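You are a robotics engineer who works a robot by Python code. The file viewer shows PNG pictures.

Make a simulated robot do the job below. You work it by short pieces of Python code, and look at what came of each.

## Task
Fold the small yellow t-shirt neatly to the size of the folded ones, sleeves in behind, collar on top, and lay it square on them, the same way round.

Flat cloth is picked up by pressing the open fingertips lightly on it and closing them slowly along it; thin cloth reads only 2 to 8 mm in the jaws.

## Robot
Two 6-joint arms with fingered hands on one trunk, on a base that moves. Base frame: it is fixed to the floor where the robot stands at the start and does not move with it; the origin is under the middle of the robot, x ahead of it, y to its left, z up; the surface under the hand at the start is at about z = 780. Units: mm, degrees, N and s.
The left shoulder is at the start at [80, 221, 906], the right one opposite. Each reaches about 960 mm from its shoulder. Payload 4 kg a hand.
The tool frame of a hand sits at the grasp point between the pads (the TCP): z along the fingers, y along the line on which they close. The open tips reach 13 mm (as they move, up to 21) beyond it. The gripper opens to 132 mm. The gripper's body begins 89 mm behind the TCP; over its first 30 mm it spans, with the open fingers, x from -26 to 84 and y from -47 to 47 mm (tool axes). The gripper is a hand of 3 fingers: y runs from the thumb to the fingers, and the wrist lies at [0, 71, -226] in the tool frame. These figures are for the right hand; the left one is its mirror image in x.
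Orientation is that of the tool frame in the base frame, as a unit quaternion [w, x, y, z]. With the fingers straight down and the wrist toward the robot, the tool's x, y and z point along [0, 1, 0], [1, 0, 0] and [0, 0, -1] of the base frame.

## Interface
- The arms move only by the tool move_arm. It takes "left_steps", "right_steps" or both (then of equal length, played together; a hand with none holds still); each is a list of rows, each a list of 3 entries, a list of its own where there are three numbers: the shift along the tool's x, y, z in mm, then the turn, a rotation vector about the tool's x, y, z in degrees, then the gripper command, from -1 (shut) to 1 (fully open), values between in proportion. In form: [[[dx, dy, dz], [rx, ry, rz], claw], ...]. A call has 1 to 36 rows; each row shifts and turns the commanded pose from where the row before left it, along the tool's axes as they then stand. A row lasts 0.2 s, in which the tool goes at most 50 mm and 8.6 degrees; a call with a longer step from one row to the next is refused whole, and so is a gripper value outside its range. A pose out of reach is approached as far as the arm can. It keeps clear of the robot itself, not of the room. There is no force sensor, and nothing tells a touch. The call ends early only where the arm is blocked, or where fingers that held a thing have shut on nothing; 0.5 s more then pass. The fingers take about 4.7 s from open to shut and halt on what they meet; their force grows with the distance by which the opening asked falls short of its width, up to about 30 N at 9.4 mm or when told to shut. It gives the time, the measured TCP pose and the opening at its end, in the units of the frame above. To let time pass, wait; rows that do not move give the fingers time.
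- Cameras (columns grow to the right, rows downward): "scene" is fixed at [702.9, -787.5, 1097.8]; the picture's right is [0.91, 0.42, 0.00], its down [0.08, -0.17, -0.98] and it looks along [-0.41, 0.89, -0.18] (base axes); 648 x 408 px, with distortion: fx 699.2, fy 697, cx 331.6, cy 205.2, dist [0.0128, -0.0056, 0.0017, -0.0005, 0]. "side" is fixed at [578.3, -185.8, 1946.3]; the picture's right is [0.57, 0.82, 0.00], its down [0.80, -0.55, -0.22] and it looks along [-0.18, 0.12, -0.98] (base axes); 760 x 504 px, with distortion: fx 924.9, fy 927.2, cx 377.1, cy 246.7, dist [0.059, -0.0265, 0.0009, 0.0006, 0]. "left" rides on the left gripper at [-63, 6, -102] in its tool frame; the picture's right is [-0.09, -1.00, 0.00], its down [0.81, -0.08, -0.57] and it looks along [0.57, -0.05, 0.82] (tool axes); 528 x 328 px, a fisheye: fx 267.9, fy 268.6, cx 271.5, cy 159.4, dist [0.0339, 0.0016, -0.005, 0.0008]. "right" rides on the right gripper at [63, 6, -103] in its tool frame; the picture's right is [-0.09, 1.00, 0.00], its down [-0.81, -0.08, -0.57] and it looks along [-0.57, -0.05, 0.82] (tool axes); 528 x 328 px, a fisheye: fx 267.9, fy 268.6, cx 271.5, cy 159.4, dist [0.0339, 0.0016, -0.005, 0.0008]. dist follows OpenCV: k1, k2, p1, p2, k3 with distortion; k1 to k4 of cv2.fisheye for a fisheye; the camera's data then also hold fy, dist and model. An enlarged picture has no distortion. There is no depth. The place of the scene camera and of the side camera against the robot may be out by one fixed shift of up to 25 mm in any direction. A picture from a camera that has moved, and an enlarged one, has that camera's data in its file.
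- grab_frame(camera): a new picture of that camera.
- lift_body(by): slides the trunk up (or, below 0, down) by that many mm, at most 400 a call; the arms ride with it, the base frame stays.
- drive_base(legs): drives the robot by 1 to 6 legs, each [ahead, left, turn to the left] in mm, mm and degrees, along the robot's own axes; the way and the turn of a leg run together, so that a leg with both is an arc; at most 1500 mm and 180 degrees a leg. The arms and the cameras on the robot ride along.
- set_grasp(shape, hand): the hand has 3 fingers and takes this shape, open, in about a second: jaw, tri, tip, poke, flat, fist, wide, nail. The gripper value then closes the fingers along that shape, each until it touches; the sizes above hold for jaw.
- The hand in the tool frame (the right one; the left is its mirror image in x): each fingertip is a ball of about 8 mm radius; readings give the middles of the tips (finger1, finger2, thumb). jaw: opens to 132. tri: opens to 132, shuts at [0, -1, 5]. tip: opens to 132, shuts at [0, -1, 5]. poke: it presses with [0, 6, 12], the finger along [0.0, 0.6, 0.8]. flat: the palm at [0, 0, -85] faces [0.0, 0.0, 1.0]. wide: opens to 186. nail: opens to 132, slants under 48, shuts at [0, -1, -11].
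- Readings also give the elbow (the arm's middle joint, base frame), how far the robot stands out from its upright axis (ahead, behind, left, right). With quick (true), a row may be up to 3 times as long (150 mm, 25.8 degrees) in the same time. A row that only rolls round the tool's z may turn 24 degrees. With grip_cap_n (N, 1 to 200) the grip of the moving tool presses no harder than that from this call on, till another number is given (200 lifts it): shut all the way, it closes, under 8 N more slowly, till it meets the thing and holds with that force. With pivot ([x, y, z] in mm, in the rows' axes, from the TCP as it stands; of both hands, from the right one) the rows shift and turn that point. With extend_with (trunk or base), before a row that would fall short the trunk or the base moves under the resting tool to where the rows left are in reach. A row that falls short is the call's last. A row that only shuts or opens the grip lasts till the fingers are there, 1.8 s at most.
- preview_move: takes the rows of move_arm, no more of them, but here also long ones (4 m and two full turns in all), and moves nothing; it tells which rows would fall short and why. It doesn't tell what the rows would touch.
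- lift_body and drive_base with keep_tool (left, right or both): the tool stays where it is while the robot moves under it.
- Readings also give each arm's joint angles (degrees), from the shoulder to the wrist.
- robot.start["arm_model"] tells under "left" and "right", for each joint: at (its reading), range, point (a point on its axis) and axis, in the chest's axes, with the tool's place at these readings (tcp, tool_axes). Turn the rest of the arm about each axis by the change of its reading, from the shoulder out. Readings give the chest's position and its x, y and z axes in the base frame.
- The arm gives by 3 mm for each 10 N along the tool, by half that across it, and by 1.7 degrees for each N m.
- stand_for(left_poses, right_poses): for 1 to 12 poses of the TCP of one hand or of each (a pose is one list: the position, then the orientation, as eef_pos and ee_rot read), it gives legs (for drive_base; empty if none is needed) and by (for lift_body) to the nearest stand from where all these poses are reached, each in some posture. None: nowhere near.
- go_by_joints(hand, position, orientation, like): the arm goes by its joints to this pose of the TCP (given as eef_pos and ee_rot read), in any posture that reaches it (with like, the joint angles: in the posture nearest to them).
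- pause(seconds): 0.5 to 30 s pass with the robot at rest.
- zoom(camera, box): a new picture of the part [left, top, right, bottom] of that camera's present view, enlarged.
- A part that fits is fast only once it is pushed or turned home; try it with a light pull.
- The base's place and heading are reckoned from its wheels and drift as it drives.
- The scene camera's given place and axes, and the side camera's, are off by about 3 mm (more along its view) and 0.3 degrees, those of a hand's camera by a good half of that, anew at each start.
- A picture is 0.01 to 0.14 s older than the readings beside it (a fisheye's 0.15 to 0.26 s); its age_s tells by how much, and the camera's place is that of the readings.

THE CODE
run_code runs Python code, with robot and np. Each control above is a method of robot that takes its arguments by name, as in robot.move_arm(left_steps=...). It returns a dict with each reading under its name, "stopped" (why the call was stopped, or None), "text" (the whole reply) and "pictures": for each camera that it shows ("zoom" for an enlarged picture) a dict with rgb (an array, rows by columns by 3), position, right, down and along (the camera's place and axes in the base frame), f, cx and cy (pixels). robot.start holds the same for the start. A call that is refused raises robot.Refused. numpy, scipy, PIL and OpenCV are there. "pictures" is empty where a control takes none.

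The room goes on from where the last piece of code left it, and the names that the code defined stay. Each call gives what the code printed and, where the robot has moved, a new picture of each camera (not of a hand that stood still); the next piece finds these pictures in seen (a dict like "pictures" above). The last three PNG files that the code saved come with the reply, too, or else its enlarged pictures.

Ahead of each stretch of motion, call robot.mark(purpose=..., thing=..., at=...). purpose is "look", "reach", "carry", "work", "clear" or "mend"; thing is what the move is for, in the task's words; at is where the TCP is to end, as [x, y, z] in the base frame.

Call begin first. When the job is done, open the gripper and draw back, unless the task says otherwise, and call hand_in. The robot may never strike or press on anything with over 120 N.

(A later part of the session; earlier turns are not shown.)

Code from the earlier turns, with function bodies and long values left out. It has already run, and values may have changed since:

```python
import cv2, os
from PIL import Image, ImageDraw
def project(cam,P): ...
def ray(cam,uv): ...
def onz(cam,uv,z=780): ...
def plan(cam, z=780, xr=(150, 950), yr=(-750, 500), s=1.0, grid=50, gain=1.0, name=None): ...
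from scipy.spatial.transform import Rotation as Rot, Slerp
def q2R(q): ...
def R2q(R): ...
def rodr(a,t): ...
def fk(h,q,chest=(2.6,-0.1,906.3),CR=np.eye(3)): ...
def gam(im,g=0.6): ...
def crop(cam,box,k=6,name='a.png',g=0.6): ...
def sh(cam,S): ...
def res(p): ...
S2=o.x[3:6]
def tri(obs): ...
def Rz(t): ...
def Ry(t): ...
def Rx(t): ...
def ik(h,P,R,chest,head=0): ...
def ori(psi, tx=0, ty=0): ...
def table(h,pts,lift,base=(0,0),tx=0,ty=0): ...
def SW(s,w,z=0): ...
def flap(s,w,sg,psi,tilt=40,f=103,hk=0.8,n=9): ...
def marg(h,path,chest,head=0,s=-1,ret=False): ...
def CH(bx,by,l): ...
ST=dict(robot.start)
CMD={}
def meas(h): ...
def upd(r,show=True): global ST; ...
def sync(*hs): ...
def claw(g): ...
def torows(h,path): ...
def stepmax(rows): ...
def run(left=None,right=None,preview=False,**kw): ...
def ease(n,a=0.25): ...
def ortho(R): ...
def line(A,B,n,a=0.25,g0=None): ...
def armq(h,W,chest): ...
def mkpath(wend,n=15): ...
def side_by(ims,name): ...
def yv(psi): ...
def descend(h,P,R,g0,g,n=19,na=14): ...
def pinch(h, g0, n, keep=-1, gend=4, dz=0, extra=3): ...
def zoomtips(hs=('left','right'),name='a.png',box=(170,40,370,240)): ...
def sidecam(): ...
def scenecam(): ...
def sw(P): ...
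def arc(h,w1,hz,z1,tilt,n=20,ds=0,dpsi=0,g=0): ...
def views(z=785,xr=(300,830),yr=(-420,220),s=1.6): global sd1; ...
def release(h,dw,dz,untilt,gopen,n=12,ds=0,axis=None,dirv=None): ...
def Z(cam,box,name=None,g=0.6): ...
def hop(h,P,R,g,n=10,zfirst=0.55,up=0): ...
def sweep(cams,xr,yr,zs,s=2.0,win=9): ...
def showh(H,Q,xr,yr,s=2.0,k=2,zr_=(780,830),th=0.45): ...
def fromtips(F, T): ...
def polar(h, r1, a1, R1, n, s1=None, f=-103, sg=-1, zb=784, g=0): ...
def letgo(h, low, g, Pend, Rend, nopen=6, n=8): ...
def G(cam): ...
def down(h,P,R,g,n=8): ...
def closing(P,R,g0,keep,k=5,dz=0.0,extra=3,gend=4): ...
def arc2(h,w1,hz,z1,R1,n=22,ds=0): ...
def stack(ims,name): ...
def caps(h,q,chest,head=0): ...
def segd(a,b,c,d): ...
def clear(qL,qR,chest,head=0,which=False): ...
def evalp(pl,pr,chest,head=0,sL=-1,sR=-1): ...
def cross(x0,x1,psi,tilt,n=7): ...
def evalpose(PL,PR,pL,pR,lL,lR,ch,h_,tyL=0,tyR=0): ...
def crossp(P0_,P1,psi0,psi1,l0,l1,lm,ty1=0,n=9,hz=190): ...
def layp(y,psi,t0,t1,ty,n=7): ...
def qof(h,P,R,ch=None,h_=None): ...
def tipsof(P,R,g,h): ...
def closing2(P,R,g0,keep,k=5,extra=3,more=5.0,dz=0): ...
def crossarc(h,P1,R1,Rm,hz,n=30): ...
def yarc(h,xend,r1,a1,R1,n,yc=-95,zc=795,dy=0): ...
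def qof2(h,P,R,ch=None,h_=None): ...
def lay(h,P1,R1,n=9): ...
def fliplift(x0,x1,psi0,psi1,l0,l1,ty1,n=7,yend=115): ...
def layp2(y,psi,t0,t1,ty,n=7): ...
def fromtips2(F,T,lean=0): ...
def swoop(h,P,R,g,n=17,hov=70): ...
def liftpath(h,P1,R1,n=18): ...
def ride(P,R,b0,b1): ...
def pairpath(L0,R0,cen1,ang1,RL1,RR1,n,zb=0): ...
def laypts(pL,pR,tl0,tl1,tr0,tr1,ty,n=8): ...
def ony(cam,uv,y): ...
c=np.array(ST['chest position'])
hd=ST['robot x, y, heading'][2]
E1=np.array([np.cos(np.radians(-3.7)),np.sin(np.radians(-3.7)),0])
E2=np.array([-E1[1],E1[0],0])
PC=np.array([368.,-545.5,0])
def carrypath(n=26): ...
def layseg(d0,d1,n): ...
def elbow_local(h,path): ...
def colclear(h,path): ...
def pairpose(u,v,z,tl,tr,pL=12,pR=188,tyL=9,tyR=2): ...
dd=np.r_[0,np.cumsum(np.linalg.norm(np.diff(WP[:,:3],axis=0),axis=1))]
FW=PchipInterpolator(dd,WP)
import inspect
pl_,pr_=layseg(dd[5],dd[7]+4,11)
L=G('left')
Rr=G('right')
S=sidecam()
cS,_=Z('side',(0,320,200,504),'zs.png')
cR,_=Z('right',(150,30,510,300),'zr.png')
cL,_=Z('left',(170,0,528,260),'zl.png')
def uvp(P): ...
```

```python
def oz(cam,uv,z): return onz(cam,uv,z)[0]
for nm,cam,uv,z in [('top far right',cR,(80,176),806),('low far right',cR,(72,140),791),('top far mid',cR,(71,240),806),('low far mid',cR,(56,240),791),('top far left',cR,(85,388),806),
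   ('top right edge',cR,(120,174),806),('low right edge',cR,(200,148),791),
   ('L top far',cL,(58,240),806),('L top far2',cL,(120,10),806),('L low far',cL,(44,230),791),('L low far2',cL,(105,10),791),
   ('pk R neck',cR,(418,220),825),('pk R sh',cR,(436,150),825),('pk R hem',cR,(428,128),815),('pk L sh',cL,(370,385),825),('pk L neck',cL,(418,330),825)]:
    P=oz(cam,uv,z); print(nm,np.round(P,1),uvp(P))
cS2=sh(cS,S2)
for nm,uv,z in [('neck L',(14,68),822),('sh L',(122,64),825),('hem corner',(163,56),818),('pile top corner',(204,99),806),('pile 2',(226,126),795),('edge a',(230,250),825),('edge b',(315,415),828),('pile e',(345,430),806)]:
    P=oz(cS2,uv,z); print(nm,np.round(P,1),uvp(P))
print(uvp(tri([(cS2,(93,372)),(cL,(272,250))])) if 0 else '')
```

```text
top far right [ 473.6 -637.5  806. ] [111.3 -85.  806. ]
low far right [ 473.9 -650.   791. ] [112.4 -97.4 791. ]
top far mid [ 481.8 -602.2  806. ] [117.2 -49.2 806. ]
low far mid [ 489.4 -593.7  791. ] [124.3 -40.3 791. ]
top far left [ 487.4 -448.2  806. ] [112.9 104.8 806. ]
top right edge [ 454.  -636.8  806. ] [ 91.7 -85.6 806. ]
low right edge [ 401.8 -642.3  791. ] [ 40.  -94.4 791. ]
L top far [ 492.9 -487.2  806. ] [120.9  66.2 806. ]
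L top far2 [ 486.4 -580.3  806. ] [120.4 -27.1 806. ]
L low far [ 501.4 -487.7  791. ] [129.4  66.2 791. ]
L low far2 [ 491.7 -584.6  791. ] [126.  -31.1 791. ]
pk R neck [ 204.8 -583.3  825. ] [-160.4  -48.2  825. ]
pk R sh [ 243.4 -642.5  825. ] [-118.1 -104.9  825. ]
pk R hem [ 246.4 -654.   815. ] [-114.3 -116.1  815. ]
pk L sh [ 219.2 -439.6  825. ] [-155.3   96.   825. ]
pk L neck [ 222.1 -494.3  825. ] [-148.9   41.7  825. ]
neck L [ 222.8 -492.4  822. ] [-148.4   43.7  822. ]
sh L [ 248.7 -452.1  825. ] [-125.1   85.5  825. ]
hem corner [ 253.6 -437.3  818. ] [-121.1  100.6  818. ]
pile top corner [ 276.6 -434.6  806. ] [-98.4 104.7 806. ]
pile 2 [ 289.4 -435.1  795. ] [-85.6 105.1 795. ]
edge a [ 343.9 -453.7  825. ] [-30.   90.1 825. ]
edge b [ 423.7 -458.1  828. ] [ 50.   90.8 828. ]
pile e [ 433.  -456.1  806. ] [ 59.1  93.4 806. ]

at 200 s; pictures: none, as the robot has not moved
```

```python
w0=FW(dd[7]+4); w1=np.array([112,6,838,-8,-21.]); print(w0)
X=[pairpose(*(w0+(w1-w0)*min(t,1))) for t in ease(6,0.3)]
pl_,pr_=[x[0] for x in X],[x[1] for x in X]
print(evalp(pl_,pr_,c,hd))
robot.mark(purpose='carry',thing='small yellow t-shirt',at=[round(float(v)) for v in pr_[-1][0]])
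r=run(left=pl_,right=pr_)
cS,_=Z('side',(0,320,200,504),'zs.png')
cR,_=Z('right',(150,30,510,300),'zr.png')
cL,_=Z('left',(170,0,528,260),'zl.png')
```

```text
[ 89.3   2.8 843.8  -7.2 -20. ]
(np.float64(10.498375469911196), np.float64(14.600937360091592), np.float64(27.640256800701927))
t 202.1 stopped None chest [64.5, -283.5, 1584.0] base [61.5, -285.0, -28.3]
left [ 486.2 -471.3  838.4] gap 13.2 tips [[-11.9, 11.0, 4.1], [11.6, 9.7, 3.1], [0.6, -8.3, 0.5]] q [-12.0, 22.6, 0.0, 37.2, 41.2, -91.1, 38.7]  err [ 0.2 -0.3  0.4] 0.2 deg
right [ 475.1 -622.7  840. ] gap 11.1 tips [[11.8, 8.9, 2.9], [-12.7, 6.5, 3.4], [0.0, -7.5, -0.4]] q [-13.2, 23.6, 0.0, 41.3, 15.2, -49.5, 150.2]  err [ 0.8 -0.2  2. ] 0.1 deg
at 202 s; pictures: scene, right, left, side, zs.png, zr.png, zl.png
```

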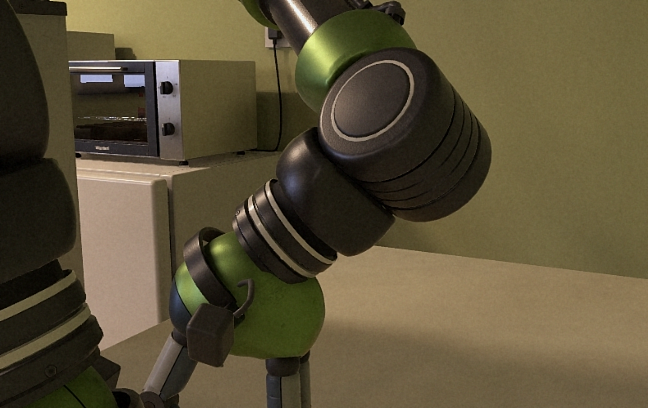

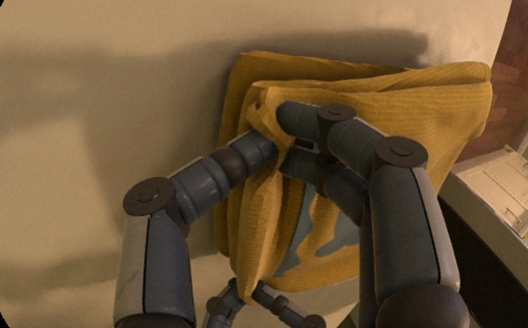

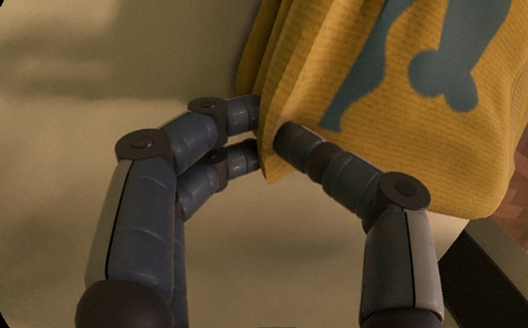

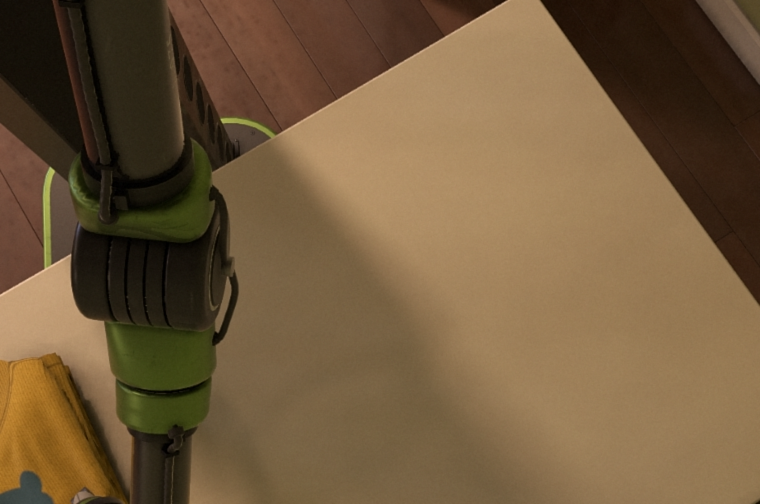

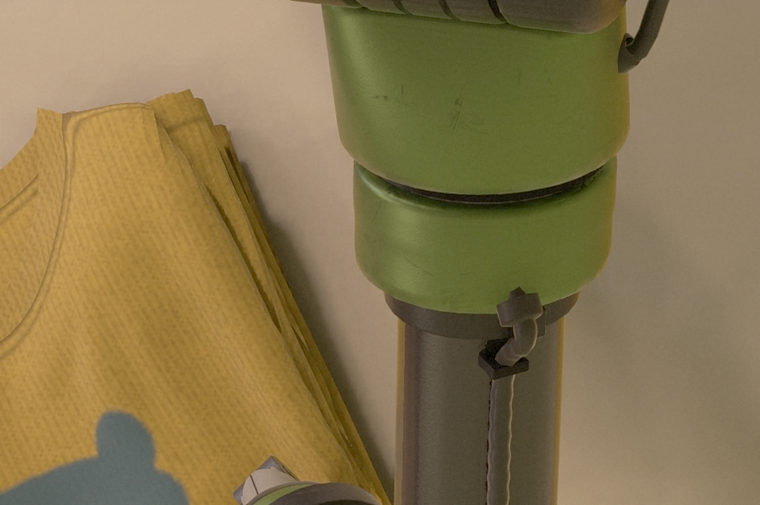

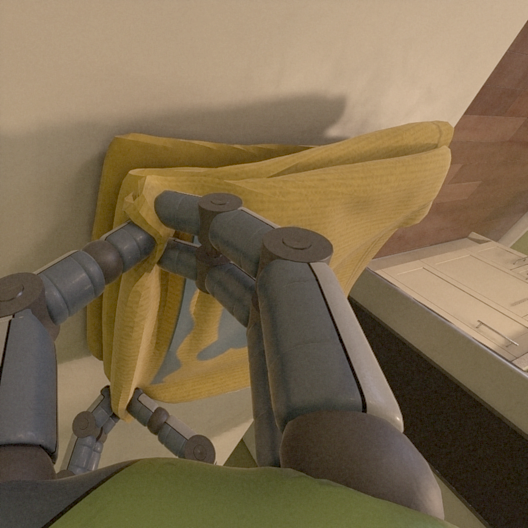

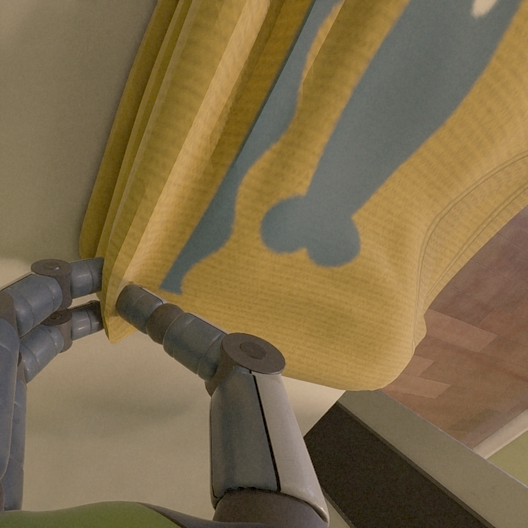

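```python
cS2=sh(cS,S2)
for nm,cam,uv,z in [('neck L',cS2,(39,109),822),('sh L',cS2,(150,105),825),('hem corner',cS2,(190,90),818),('pile 2',cS2,(226,126),795),('edge a',cS2,(240,270),825),('edge b',cS2,(350,465),828),('pile e',cS2,(388,500),795),
  ('top far right',cR,(133,170),806),('low far right',cR,(117,136),791),('low far mid',cR,(98,215),791),
  ('pk R neck',cR,(428,215),825),('pk R sh',cR,(450,148),825),('pk R hem',cR,(448,123),815),('pk R edge',cR,(300,172),828),('pk R edge',cR,(220,180),830),
  ('L low far',cL,(80,230),791),('L top far',cL,(95,250),806),('pk L neck',cL,(426,325),825)]:
    P=oz(cam,uv,z); print(nm,np.round(P,1),uvp(P))
p,e=tri([(cS2,(124,412)),(cL,(262,238))]); print(p,e)
print(ST.keys())
print(CMD)
```

```text
neck L [ 244.4 -492.1  822. ] [-126.7   45.3  822. ]
sh L [ 271. -451.  825.] [-102.9   88.1  825. ]
hem corner [ 273.1 -435.   818. ] [-101.8  104.1  818. ]
pile 2 [ 289.4 -435.1  795. ] [-85.6 105.1 795. ]
edge a [ 353.5 -454.4  825. ] [-20.3  89.9 825. ]
edge b [ 449.5 -456.4  828. ] [ 75.6  94.1 828. ]
pile e [ 467.  -458.6  795. ] [ 93.2  93.2 795. ]
top far right [ 470.9 -637.9  806. ] [108.7 -85.6 806. ]
low far right [ 474.5 -649.9  791. ] [113.  -97.4 791. ]
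low far mid [ 486.5 -607.1  791. ] [122.2 -53.9 791. ]
pk R neck [ 214.6 -583.5  825. ] [-150.6  -47.8  825. ]
pk R sh [ 251. -641.  825.] [-110.6 -102.8  825. ]
pk R hem [ 249.9 -654.5  815. ] [-110.9 -116.4  815. ]
pk R edge [ 385.8 -637.5  828. ] [ 23.7 -90.7 828. ]
pk R edge [ 436.9 -639.1  830. ] [ 74.8 -89.  830. ]
L low far [ 503.7 -492.6  791. ] [132.   61.6 791. ]
L top far [ 495.1 -486.7  806. ] [123.   66.8 806. ]
pk L neck [ 243.6 -498.2  825. ] [-127.2   39.2  825. ]
[ 372.9 -527.8  782.6] [np.float64(9.9), np.float64(9.9)]
dict_keys(['stopped', 'text', 't', 'left_eef_pos', 'left_ee_rot', 'left_finger_gap', 'left_shape', 'left_fingertips', 'left_joint angles', 'left_elbow', 'right_eef_pos', 'right_ee_rot', 'right_finger_gap', 'right_shape', 'right_fingertips', 'right_joint angles', 'right_elbow', 'trunk travel left (down, up)', 'robot x, y, heading', 'stands out', 'chest position', 'chest axes', 'pictures', 'arm_model', "left joints allow a turn about the tool's z of", "right joints allow a turn about the tool's z of"])
{'left': (array([ 486., -471.,  838.]), array([[-0.2,  1. , -0.1],
       [ 1. ,  0.2, -0.2],
       [-0.1, -0.2, -1. ]])), 'right': (array([ 474.3, -622.5,  838. ]), array([[ 0.1, -0.9, -0.4],
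       [-1. , -0.1,  0. ],
       [-0.1,  0.4, -0.9]]))}
at 202 s; pictures: none, as the robot has not moved
```

```python
print(tri([(cS2,(156,468)),(cL,(303,250))]))
print(tri([(cS2,(124,440)),(cL,(334,241))]))
print(tri([(cS2,(39,109)),(cL,(426,325))]))
print(tri([(cR,(200,345)),(cL,(334,241))]))
def tipsw(h):
    P=np.array(ST[h+'_eef_pos']); R=CMD[h][1]
    f=ST[h+'_fingertips']; f=list(f.values()) if isinstance(f,dict) else f
    return np.round([P+R@np.array(t) for t in f],1)
print(tipsw('left'),tipsw('right'))
```

```text
(array([ 407.5, -518.6,  843.5]), [np.float64(0.5), np.float64(0.5)])
(array([ 389.3, -526.1,  839.4]), [np.float64(0.4), np.float64(0.4)])
(array([ 244. , -495.1,  823.8]), [np.float64(3.4), np.float64(3.4)])
(array([ 425.1, -525.4,  851.9]), [np.float64(13.1), np.float64(13.1)])
[[ 498.8 -481.3  834. ]
 [ 492.6 -458.7  832.3]
 [ 478.  -472.4  839.2]] [[ 467.3 -635.6  839.4]
 [ 466.3 -611.   840.2]
 [ 482.2 -621.6  837.7]]
at 202 s; pictures: none, as the robot has not moved
```

```python
def pp(u,v,z,tl,tr,g):
    a,b=pairpose(u,v,z,tl,tr); return (a[0],a[1],g),(b[0],b[1],g)
K=[(112,6,838.5),(113,6,839),(116,6,840),(120,6,842),(124,6,845),(128,6,849),(131,6,855),(133,6,865),(134,6,880),(133,6,896),(131,6,910),(129,6,919),(128,6,922)]
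X=[pp(u,v,z,-8,-21,40) for u,v,z in K]
pl_,pr_=[x[0] for x in X],[x[1] for x in X]
print(evalp(pl_,pr_,c,hd))
r=run(left=pl_,right=pr_,preview=True)
```

```text
(np.float64(9.152165141861872), np.float64(12.46706858974553), np.float64(27.498143693349988))
{'left_steps': (13, (np.float64(16.0), np.float64(0.0))), 'right_steps': (13, (np.float64(16.0), np.float64(0.0)))}
every row is in reach
left fingertips at the last pose, as now bent (base frame): [[514.0, -482.0, 917.0], [509.0, -459.0, 915.0], [494.0, -474.0, 923.0]]
right fingertips at the last pose, as now bent (base frame): [[483.0, -637.0, 922.0], [482.0, -613.0, 923.0], [497.0, -623.0, 920.0]]
at 202 s; pictures: scene, side
```

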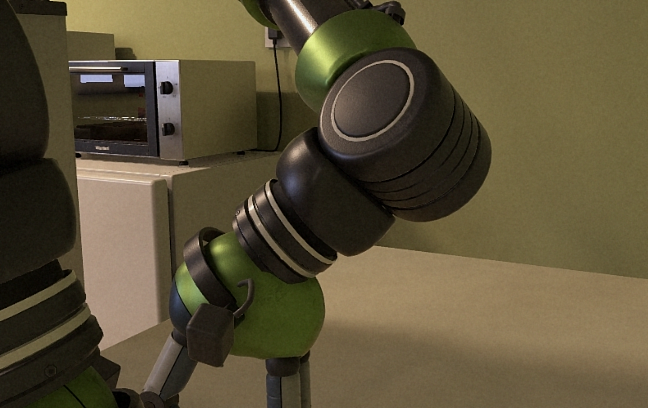

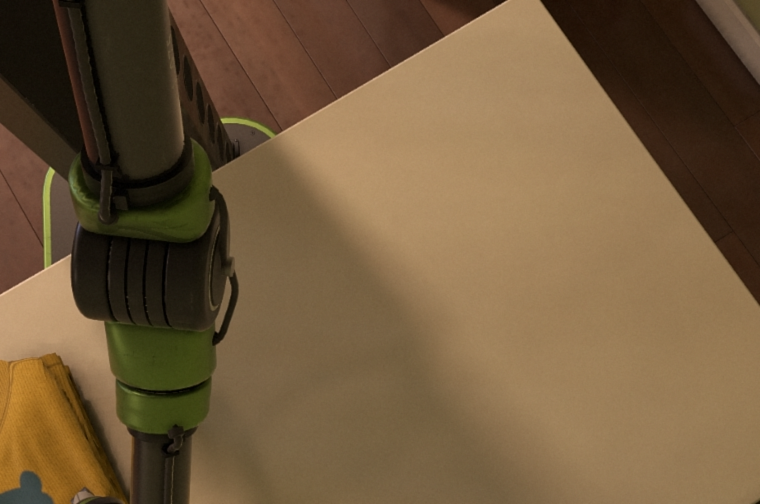

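```python
K=[(112,6,838.5),(112.5,6,839),(114,6,839.5),(117,6,840.5),(121,6,842.5),(125,6,846),(128,6,851),(131,6,858),(133,6,868),(134,6,882),(133,6,897),(131,6,910),(129,6,919),(128,6,922)]
X=[pp(u,v,z,-8,-21,40) for u,v,z in K]
pl_,pr_=[x[0] for x in X],[x[1] for x in X]
robot.mark(purpose='clear',thing='small yellow t-shirt',at=[round(float(v)) for v in pr_[-1][0]])
r=run(left=pl_,right=pr_)
cS,_=Z('side',(0,320,200,504),'zs.png')
cR,_=Z('right',(150,30,510,300),'zr.png')
cL,_=Z('left',(170,0,528,260),'zl.png')
```

```text
t 207.0 stopped None chest [66.3, -283.8, 1583.9] base [61.5, -285.0, -28.3]
left [ 502.4 -471.9  921.3] gap 40.8 tips [[-12.0, 28.2, 4.6], [11.7, 29.2, 5.1], [-1.0, -29.3, 4.4]] q [-10.9, 15.8, 0.0, 63.3, 42.5, -106.1, 50.8]  err [ 0.4  0.1 -0.7] 0.2 deg
right [ 490.3 -624.2  922.2] gap 40.5 tips [[11.9, 28.0, 5.1], [-12.4, 27.4, 5.1], [-0.2, -29.2, 4.6]] q [-13.4, 18.9, 0.0, 63.5, 12.6, -66.3, 155.3]  err [ 0.  -0.7  0.2] 0.2 deg
at 207 s; pictures: scene, right, left, side, zs.png, zr.png, zl.png
```

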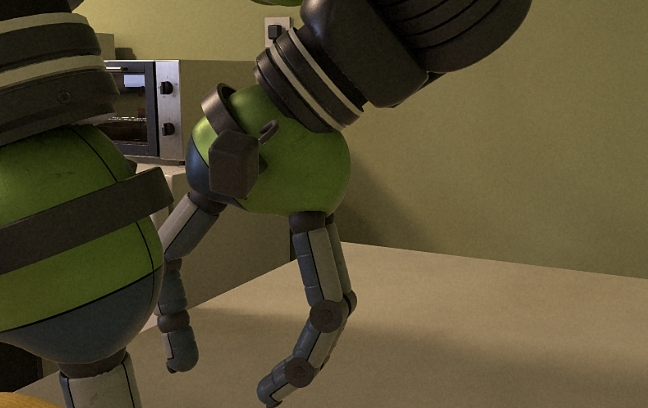

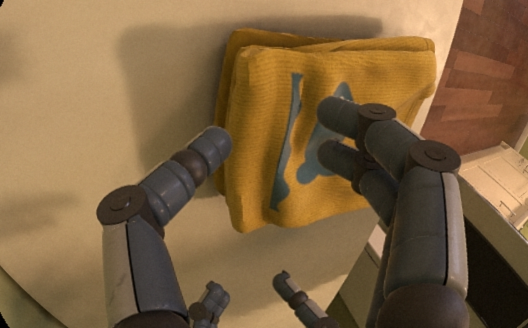

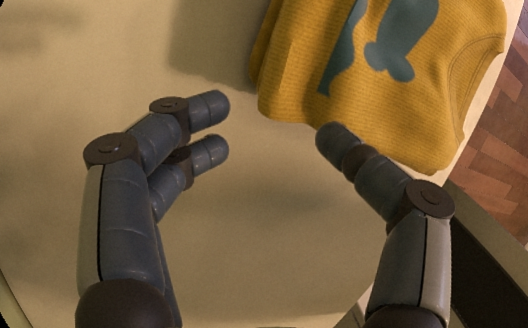

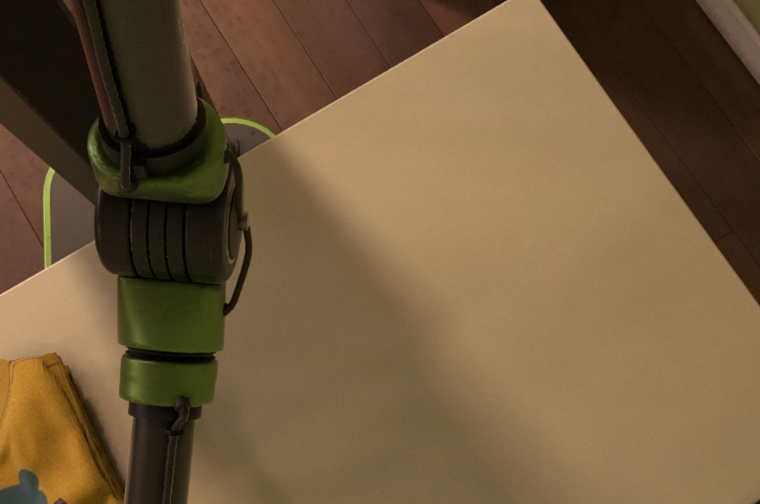

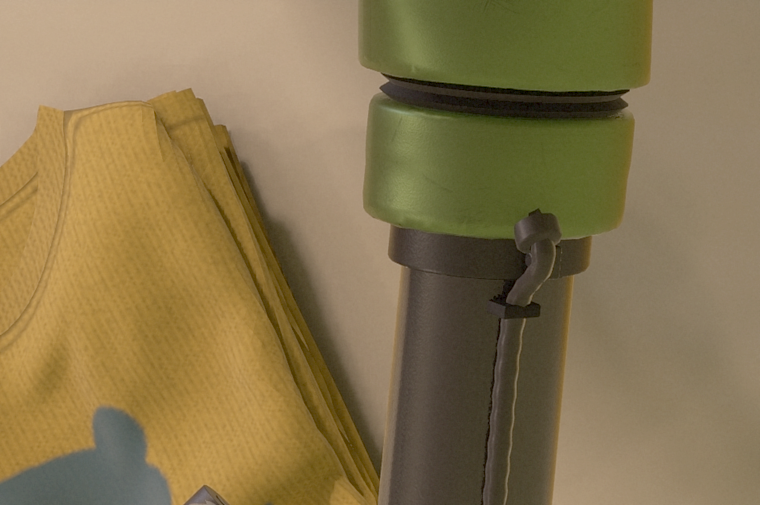

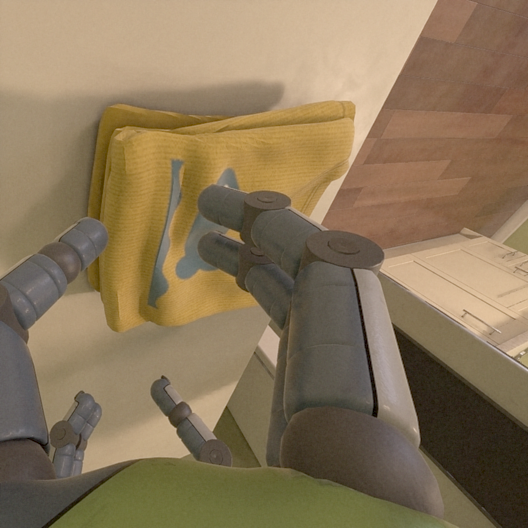

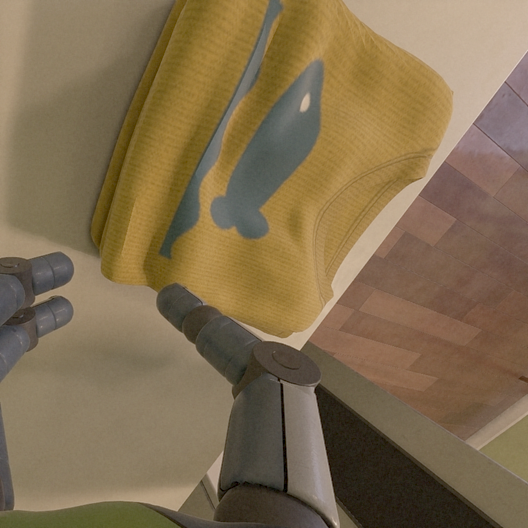

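```python
cR2,IR=Z('right',(205,15,445,245),None)
cL2,IL=Z('left',(240,0,520,190),None)
IR.resize((1056,1056),Image.LANCZOS).save('zr.png'); IL.resize((1056,1056),Image.LANCZOS).save('zl.png')
print(IR.size,IL.size)
a=plan(cR2,z=835,xr=(200,540),yr=(-700,-400),s=1.8,gain=1.3)
b=plan(cL2,z=835,xr=(200,540),yr=(-700,-400),s=1.8,gain=1.3)
d=plan(sh(cS,S2),z=835,xr=(200,540),yr=(-700,-400),s=1.8,gain=1.3)
side_by([a,b,d],'p.png')
```

```text
(528, 528) (528, 528)
at 207 s; pictures: zr.png, zl.png, p.png
```

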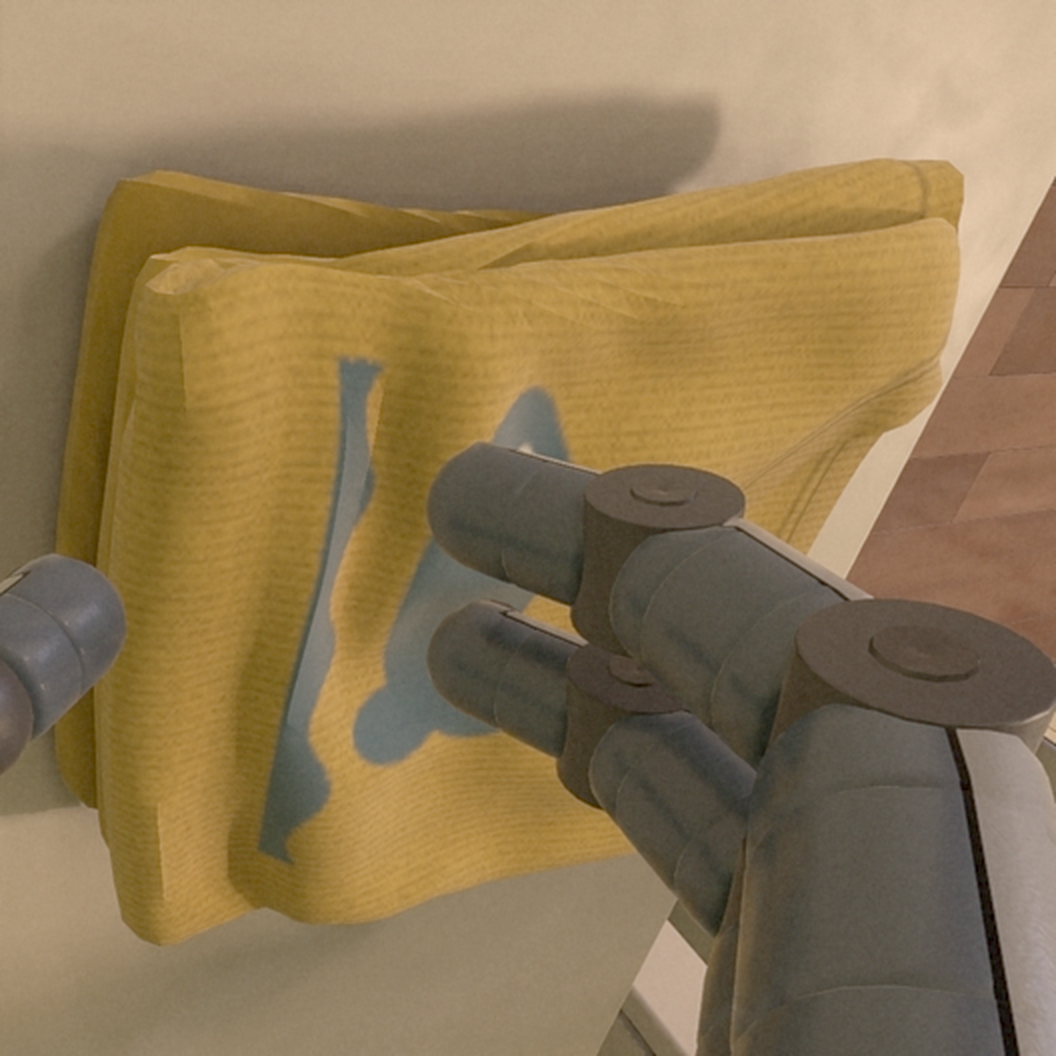

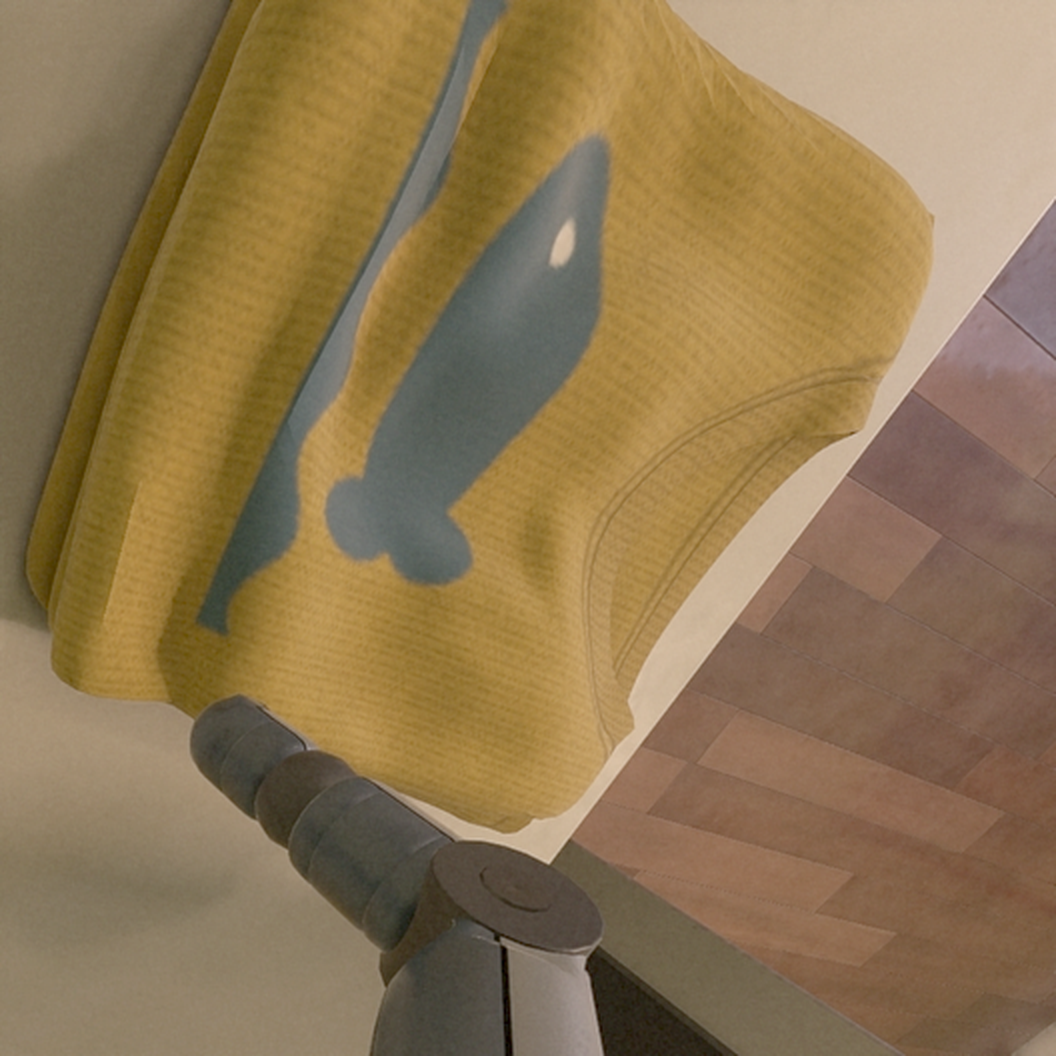

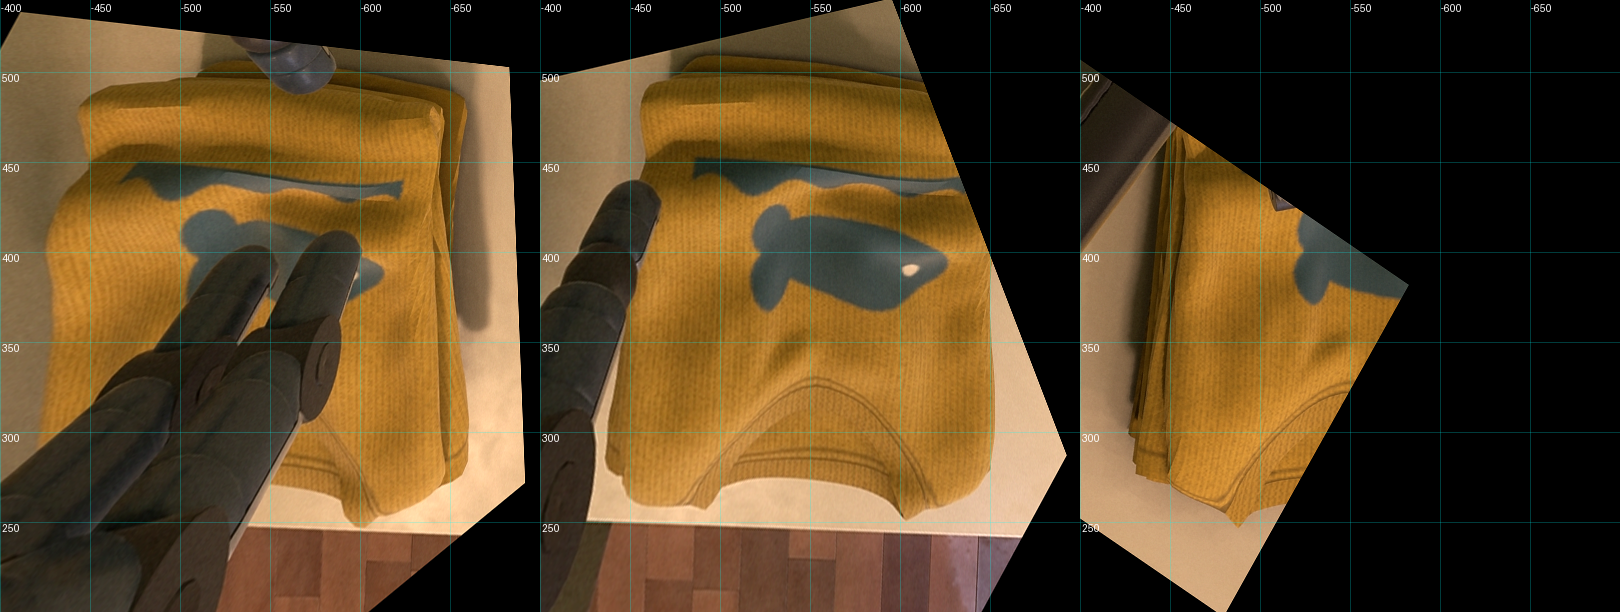

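```python
def T2(a,b): 
    p,e=tri([(cR2,(a[0]/2,a[1]/2)),(cL2,(b[0]/2,b[1]/2))]); return np.round(p,1),e,uvp(p)
print('wave L corner far',T2((259,849),(196,625)))
print('wave L corner near',T2((294,864),(229,634)))
print('wave bump1',T2((329,790),(296,535)))
print('wave bump2',T2((333,640),(352,370)))
print('wave bump3',T2((373,480),(447,165)))
print('nose',T2((537,387),(597,134)))
print('tail far lobe',T2((385,730),(358,520)))
print('tail notch',T2((432,732),(386,552)))
print('tail neck',T2((386,684),(363,478)))
print('neck R',T2((937,400),(864,428)))
print('collar R seam',T2((940,360),(890,362)))
print('crease end L',T2((163,895),(103,622)))
print('crease end L2',T2((158,800),(138,487)))
print('sh R',T2((945,220),(932,220)))
# with side
cS2=sh(cS,S2)
for a,b in [((40,106),(632,728)),((146,462),(386,552)),((120,432),(432,548)),((66,113),(612,748))]:
    print(tri([(cS2,a),(cL2,(b[0]/2,b[1]/2))]))
```

```text
wave L corner far (array([ 454.3, -486.4,  842.8]), [np.float64(0.9), np.float64(0.9)], array([ 82.3,  64.6, 842.8]))
wave L corner near (array([ 447.5, -487.9,  852.3]), [np.float64(0.9), np.float64(0.9)], array([ 75.6,  62.6, 852.3]))
wave bump1 (array([ 441.6, -518.4,  856.2]), [np.float64(0.8), np.float64(0.8)], array([ 71.7,  31.8, 856.2]))
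wave bump2 (array([ 440.1, -559.2,  846.6]), [np.float64(0.5), np.float64(0.5)], array([ 72.8,  -9. , 846.6]))
wave bump3 (array([ 436.8, -601.6,  848. ]), [np.float64(1.4), np.float64(1.4)], array([ 72.3, -51.5, 848. ]))
nose (array([ 402.1, -619.5,  848.8]), [np.float64(2.9), np.float64(2.9)], array([ 38.8, -71.7, 848.8]))
tail far lobe (array([ 421.7, -527.3,  848.4]), [np.float64(0.0), np.float64(0.0)], array([ 52.4,  21.7, 848.4]))
tail notch (array([ 406.8, -521.9,  847.2]), [np.float64(0.8), np.float64(0.8)], array([ 37.2,  26. , 847.2]))
tail neck (array([ 420.9, -538.2,  842.2]), [np.float64(0.9), np.float64(0.9)], array([ 52.3,  10.7, 842.2]))
neck R (array([ 257.5, -601. ,  841.3]), [np.float64(1.2), np.float64(1.2)], array([-106.7,  -62.5,  841.3]))
collar R seam (array([ 271.6, -614.8,  845.7]), [np.float64(1.4), np.float64(1.4)], array([-91.7, -75.3, 845.7]))
crease end L (array([ 483.6, -480.7,  845.8]), [np.float64(0.8), np.float64(0.8)], array([111.2,  72.1, 845.8]))
crease end L2 (array([ 484.7, -517.4,  845.2]), [np.float64(1.2), np.float64(1.2)], array([114.7,  35.6, 845.2]))
sh R (array([ 282.4, -647.3,  838.6]), [np.float64(0.9), np.float64(0.9)], array([ -78.9, -107.1,  838.6]))
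(array([ 244.8, -490.1,  826. ]), [np.float64(0.1), np.float64(0.1)])
(array([ 402.3, -522.3,  839.7]), [np.float64(0.2), np.float64(0.2)])
(array([ 384.7, -527.2,  835.4]), [np.float64(0.5), np.float64(0.5)])
(array([ 255.3, -481. ,  831.3]), [np.float64(0.1), np.float64(0.1)])
at 207 s; pictures: none, as the robot has not moved
```

```python
from scipy import ndimage as ndi
def tiles(cam,x0,y0,x1,y1,w=110,st=90):
    out=[]
    for x in range(x0,x1,st):
        for y in range(y0,y1,st):
            b=[min(x,528-w),min(y,328-w)]; out.append(robot.zoom(camera=cam,box=[b[0],b[1],b[0]+w,b[1]+w])['pictures']['zoom'])
    return out
TR=tiles('right',215,25,440,230); TL=tiles('left',245,0,515,180)
print(len(TR),len(TL))
xs=np.arange(510,230,-0.7); ys=np.arange(-425,-670,-0.7); X_,Y_=np.meshgrid(xs,ys,indexing='ij')
def ortho(T,z):
    P=np.stack([X_,Y_,np.full_like(X_,z)],-1); acc=np.zeros(X_.shape+(3,),np.float32); W=np.zeros(X_.shape,np.float32)
    for cam in T:
        uv=project(cam,P).astype(np.float32); h_,w_=cam['rgb'].shape[:2]
        w=np.clip(np.minimum(np.minimum(uv[...,0],w_-1-uv[...,0]),np.minimum(uv[...,1],h_-1-uv[...,1])),0,40)
        if 'blur' not in cam: cam['blur']=cv2.GaussianBlur(cam['rgb'].astype(np.float32),(0,0),1.2)
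        acc+=cv2.remap(cam['blur'],uv[...,0],uv[...,1],cv2.INTER_LINEAR)*w[...,None]; W+=w
    return acc/np.maximum(W,1e-3)[...,None],W>0
zs=np.arange(815,866,1.0); C=[]
def hp(im):
    g=np.log(im.sum(-1)+10); return ndi.gaussian_filter(g,1)-ndi.gaussian_filter(g,9)
for z in zs:
    a,ma=ortho(TR,z); b,mb=ortho(TL,z); a_,b_=hp(a),hp(b); s=9
    n=ndi.gaussian_filter(a_*b_,s)/np.sqrt(ndi.gaussian_filter(a_*a_,s)*ndi.gaussian_filter(b_*b_,s)+1e-12)
    C.append(n*(ma&mb))
C=np.array(C); Cs=ndi.gaussian_filter(C,(1,5,5)); H=zs[Cs.argmax(0)]; Q=Cs.max(0)
col=cv2.applyColorMap(((H-815)/50*255).astype(np.uint8),cv2.COLORMAP_JET)[...,::-1].copy(); col[Q<0.3]=0
b,_=ortho(TL,842)
I=Image.fromarray(np.hstack([col,np.clip(b*1.3,0,255).astype(np.uint8)])).resize((1400,800)); I.save('h.png')
for x in range(490,250,-15):
    print(x,' '.join('%4d'%H[int((510-x)/.7),int((-425-y)/.7)] if Q[int((510-x)/.7),int((-425-y)/.7)]>0.3 else '   .' for y in range(-460,-650,-15)))
```

```text
9 6
490  821  839  847  854  862    .    .    .    .    .    .    .    .
475  815  819  826  834  840  846    .    .    .    .    .    .    .
460  843  840  845  852  860  856  840  827    .    .    .    .    .
445  843  844  848  857  851  852  857    .    .    .    .    .    .
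430  863  864  856  857  850  846  823    .    .    .    .    .    .
415    .  849  849  851  850  815    .  860    .    .  857    .    .
400  856  828  834  846  833    .    .    .    .    .    .  830  815
385  853  855    .    .  838    .    .  815  815  841  841    .  819
370  837    .    .  854    .  822    .    .    .    .  842  840  842
355    .    .    .  827    .  821    .    .    .  853  853  844  850
340    .  850  854    .  834  836  835    .    .  853  851  851  856
325    .  854  865    .  835  837    .    .    .    .  848  854  862
310    .    .    .  833  834  834  851    .    .  820  846  848  824
295    .  815    .  831    .    .    .    .  843  844  849  845  823
280    .    .    .    .  815  830    .  845  841  840  846  840  852
265    .    .    .    .  815    .  839  839  839  840  841  834  836
at 207 s; pictures: h.png
```

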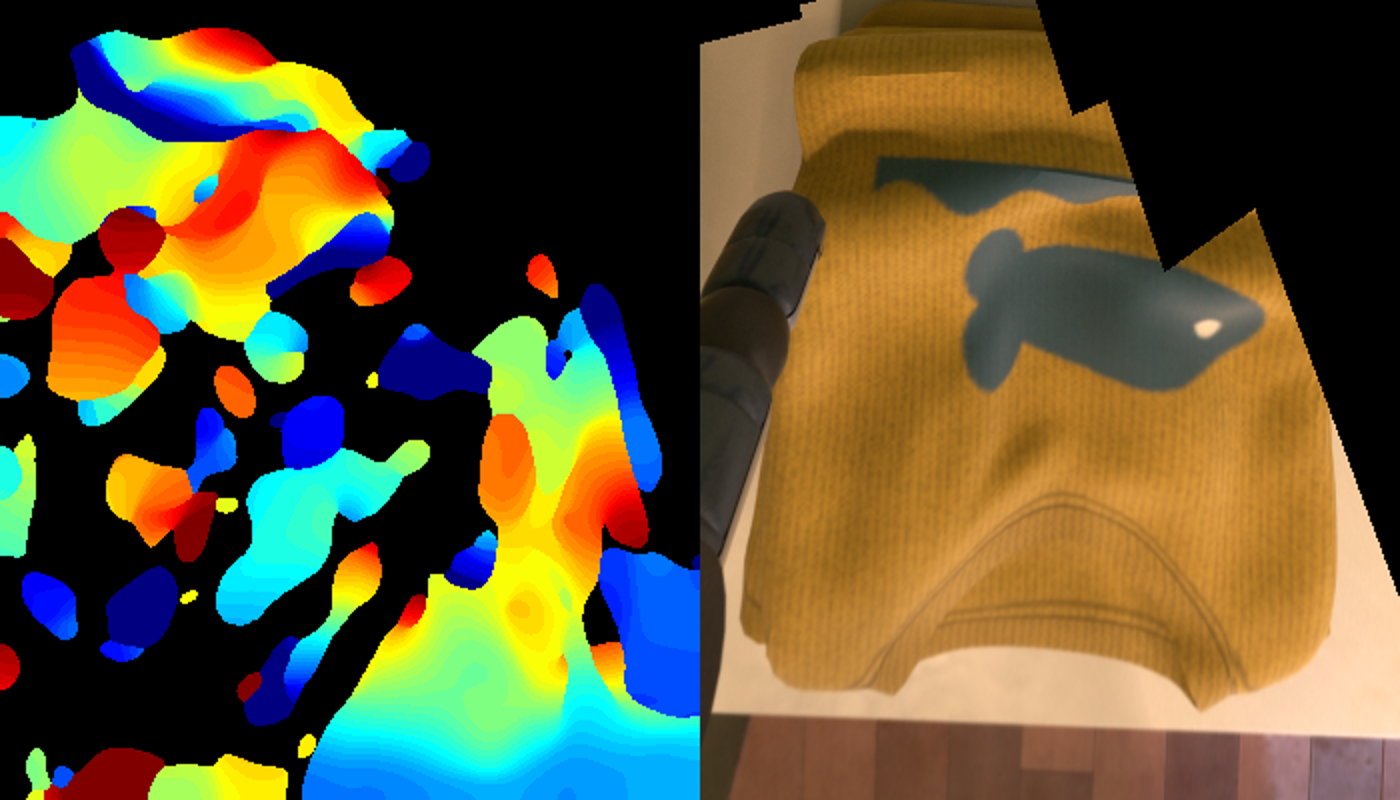

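```python
def fpose(u,v,zb,psi,tx,ty,g):
    # pose that puts the middle of the two finger balls at (u,v), ball bottom at zb
    R=ori(psi,tx=tx,ty=ty); F=PC+E1*u+E2*v+[0,0,zb+8]
    return F-R@np.array([0,g/2+7.7,5.0]),R,g
for vL,vR in [(65,-25),(25,-65),(50,-50)]:
  for tyL,tyR in [(9,2),(15,10),(20,15)]:
    for tr in (0,-8):
        a=fpose(72,vL,825,0,0,-tyL,24); b=fpose(72,vR,825,180,tr,tyR,24)
        m=evalp([a],[b],c,hd)
        print(vL,vR,tyL,tyR,tr,[None if x is None else round(float(x),1) for x in m])
```

```text
65 -25 9 2 0 [25.0, 12.9, -26.3]
65 -25 9 2 -8 [25.0, 7.9, -8.7]
65 -25 15 10 0 [26.6, 23.9, -13.8]
65 -25 15 10 -8 [26.6, 17.0, -2.5]
65 -25 20 15 0 [28.1, 29.5, 7.4]
65 -25 20 15 -8 [28.1, 22.0, 14.0]
25 -65 9 2 0 [22.5, 22.9, -26.3]
25 -65 9 2 -8 [22.5, 16.1, -8.7]
25 -65 15 10 0 [26.6, 31.8, -13.8]
25 -65 15 10 -8 [26.6, 24.1, -2.5]
25 -65 20 15 0 [28.8, 35.5, 7.3]
25 -65 20 15 -8 [28.8, 28.5, 14.0]
50 -50 9 2 0 [26.4, 19.3, -26.1]
50 -50 9 2 -8 [26.4, 13.0, -9.3]
50 -50 15 10 0 [28.0, 29.0, -4.9]
50 -50 15 10 -8 [28.0, 21.5, 3.5]
50 -50 20 15 0 [29.4, 33.8, 17.0]
50 -50 20 15 -8 [29.4, 26.1, 22.3]
at 207 s; pictures: none, as the robot has not moved
```

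```python
def pat(h,tgt,n=8,hold=1,up=26,nup=0):
    P,R,g=tgt; Pa,Ra=CMD[h]; sl=Slerp([0,1],Rot.from_matrix([Ra,R])); out=[]
    C1=np.array([P[0],P[1],max(Pa[2],P[2]+up+25)]); Pb=P+[0,0,up]
    for t in ease(n,0.3):
        t=min(t,1); out.append(((1-t)**2*Pa+2*t*(1-t)*C1+t*t*Pb,sl(min(1,t*1.15)).as_matrix(),g))
    out=out[:-1]
    for dz in (up,up*0.62,up*0.3,up*0.1,0): out.append((P+[0,0,dz],R,g))
    return out+[out[-1]]*hold
def rise(tgt,dz=(4,14,30,48,60,64)): return [(tgt[0]+[0,0,d],tgt[1],tgt[2]) for d in dz]
a=fpose(71,52,828,4,0,-17,24); b=fpose(69,-58,828,180,-1,13,24)
pl_=pat('left',a)+rise(a); pr_=pat('right',b)+rise(b)
print(evalp(pl_,pr_,c,hd), colclear('right',[p[:2] for p in pr_]))
for t in (a,b):
    P,R,g=t; print([uvp(P+R@np.array(x)) for x in ([12,g/2+7.7,5],[-12,g/2+7.7,5],[0,-g/2-8.7,4])])
r=run(left=pl_,right=pr_,preview=True)
```

```text
(np.float64(9.467764299430982), np.float64(16.81366218720933), np.float64(10.119732725283306)) 239.6450114182296
[array([ 69.4,  63.4, 832.5]), array([ 72.6,  40.6, 839.5]), array([ 30.9,  47. , 837.8])]
[array([ 69.7, -69.7, 833.3]), array([ 68.3, -46.3, 838.7]), array([109.3, -55.5, 836.3])]
{'left_steps': (19, (np.float64(23.0), np.float64(2.9))), 'right_steps': (19, (np.float64(18.0), np.float64(4.7)))}
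every row is in reach
left fingertips at the last pose, as now bent (base frame): [[452.0, -509.0, 903.0], [451.0, -487.0, 896.0], [394.0, -502.0, 902.0]]
right fingertips at the last pose, as now bent (base frame): [[425.0, -620.0, 898.0], [425.0, -597.0, 903.0], [482.0, -609.0, 900.0]]
at 207 s; pictures: scene, side
```

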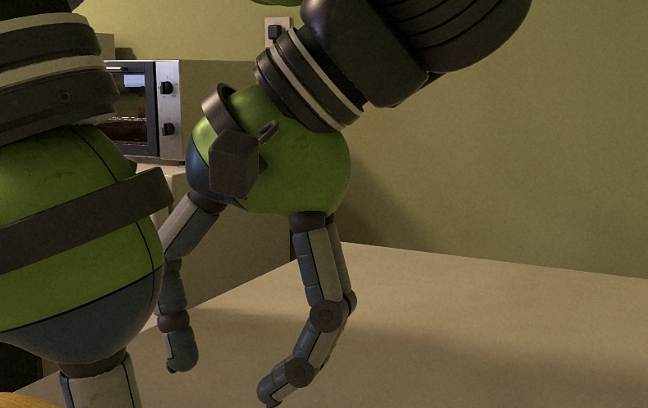

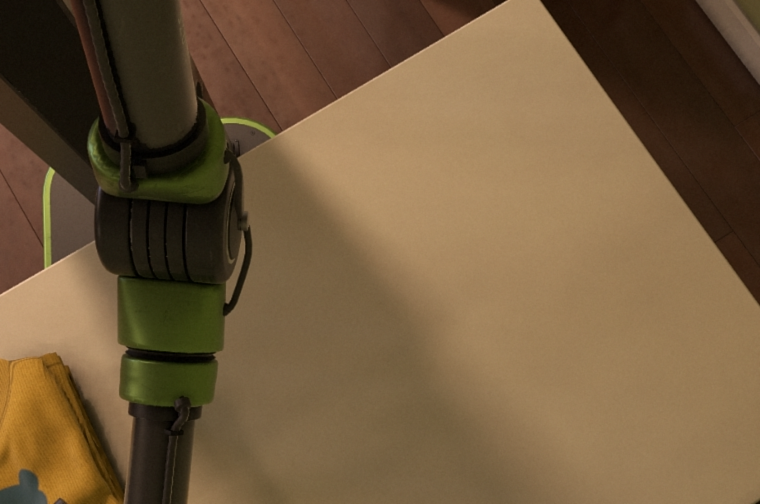

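```python
def prof(pl,pr):
    _,qL=marg('left',[p[:2] for p in pl],c,hd,ret=True); _,qR=marg('right',[p[:2] for p in pr],c,hd,ret=True)
    return [tuple(np.round(clear(x,y,c,hd,True),0)) for x,y in zip(qL,qR)]
for vL,vR,tl,tr in [(52,-58,17,13),(55,-60,17,16),(55,-60,19,16),(56,-62,18,17)]:
    a=fpose(71,vL,828.5,4,0,-tl,24); b=fpose(69,vR,828.5,180,-1,tr,24)
    pl_=pat('left',a)+rise(a); pr_=pat('right',b)+rise(b)
    print(vL,vR,tl,tr,[int(x[0]) for x in prof(pl_,pr_)],prof(pl_,pr_)[11])
```

```text
52 -58 17 13 [25, 19, 12, 10, 11, 14, 14, 14, 14, 14, 14, 14, 14, 14, 14, 14, 14, 14, 14] (np.float64(14.0), np.float64(6.0), np.float64(7.0))
55 -60 17 16 [26, 21, 18, 18, 21, 26, 26, 26, 26, 26, 26, 26, 26, 26, 26, 26, 26, 26, 26] (np.float64(26.0), np.float64(6.0), np.float64(7.0))
55 -60 19 16 [26, 22, 19, 20, 24, 30, 31, 31, 31, 31, 31, 31, 31, 31, 31, 31, 31, 31, 31] (np.float64(31.0), np.float64(6.0), np.float64(7.0))
56 -62 18 17 [26, 23, 21, 23, 27, 34, 34, 34, 34, 34, 34, 34, 34, 34, 34, 34, 34, 34, 34] (np.float64(34.0), np.float64(6.0), np.float64(7.0))
at 207 s; pictures: none, as the robot has not moved
```

```python
a=fpose(71,55,828.5,4,0,-18,24); b=fpose(69,-60,828.5,180,-1,16,24)
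pl_=pat('left',a)+rise(a,(4,14,32,54,72,80)); pr_=pat('right',b)+rise(b,(4,14,32,54,72,80))
print(evalp(pl_,pr_,c,hd))
robot.mark(purpose='work',thing='small yellow t-shirt',at=[round(float(v)) for v in b[0]])
r=run(left=pl_,right=pr_)
cR3,IR=Z('right',(180,15,440,245),None)
cL3,IL=Z('left',(200,0,480,200),None)
IR.resize((1056,1056),Image.LANCZOS).save('zr.png'); IL.resize((1056,1056),Image.LANCZOS).save('zl.png')
a_=plan(G('right'),z=835,xr=(200,540),yr=(-700,-400),s=1.8,gain=1.3)
b_=plan(G('left'),z=835,xr=(200,540),yr=(-700,-400),s=1.8,gain=1.3)
d_=plan(sidecam(),z=835,xr=(200,540),yr=(-700,-400),s=1.8,gain=1.3)
side_by([a_,b_,d_],'p.png')
```

```text
(np.float64(9.453827634977642), np.float64(16.913324827801887), np.float64(18.340248128931236))
t 211.2 stopped None chest [65.1, -283.7, 1583.9] base [61.6, -285.0, -28.3]
left [ 423.4 -495.   920.9] gap 23.8 tips [[-12.1, 19.9, 4.6], [12.1, 19.5, 4.7], [-0.2, -21.0, 3.6]] q [-20.7, 2.3, 0.0, 81.2, 42.3, -97.4, 46.6]  err [ 0.7 -0.  -0.8] 0.3 deg
right [ 452.6 -612.   921.5] gap 23.0 tips [[12.7, 20.7, 4.3], [-12.6, 19.4, 5.7], [-0.2, -21.2, 4.4]] q [-4.4, 2.3, 0.0, 82.3, 32.7, -56.1, 150.2]  err [-0.2 -0.8  0.5] 0.2 deg
at 211 s; pictures: scene, right, left, side, zr.png, zl.png, p.png
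```

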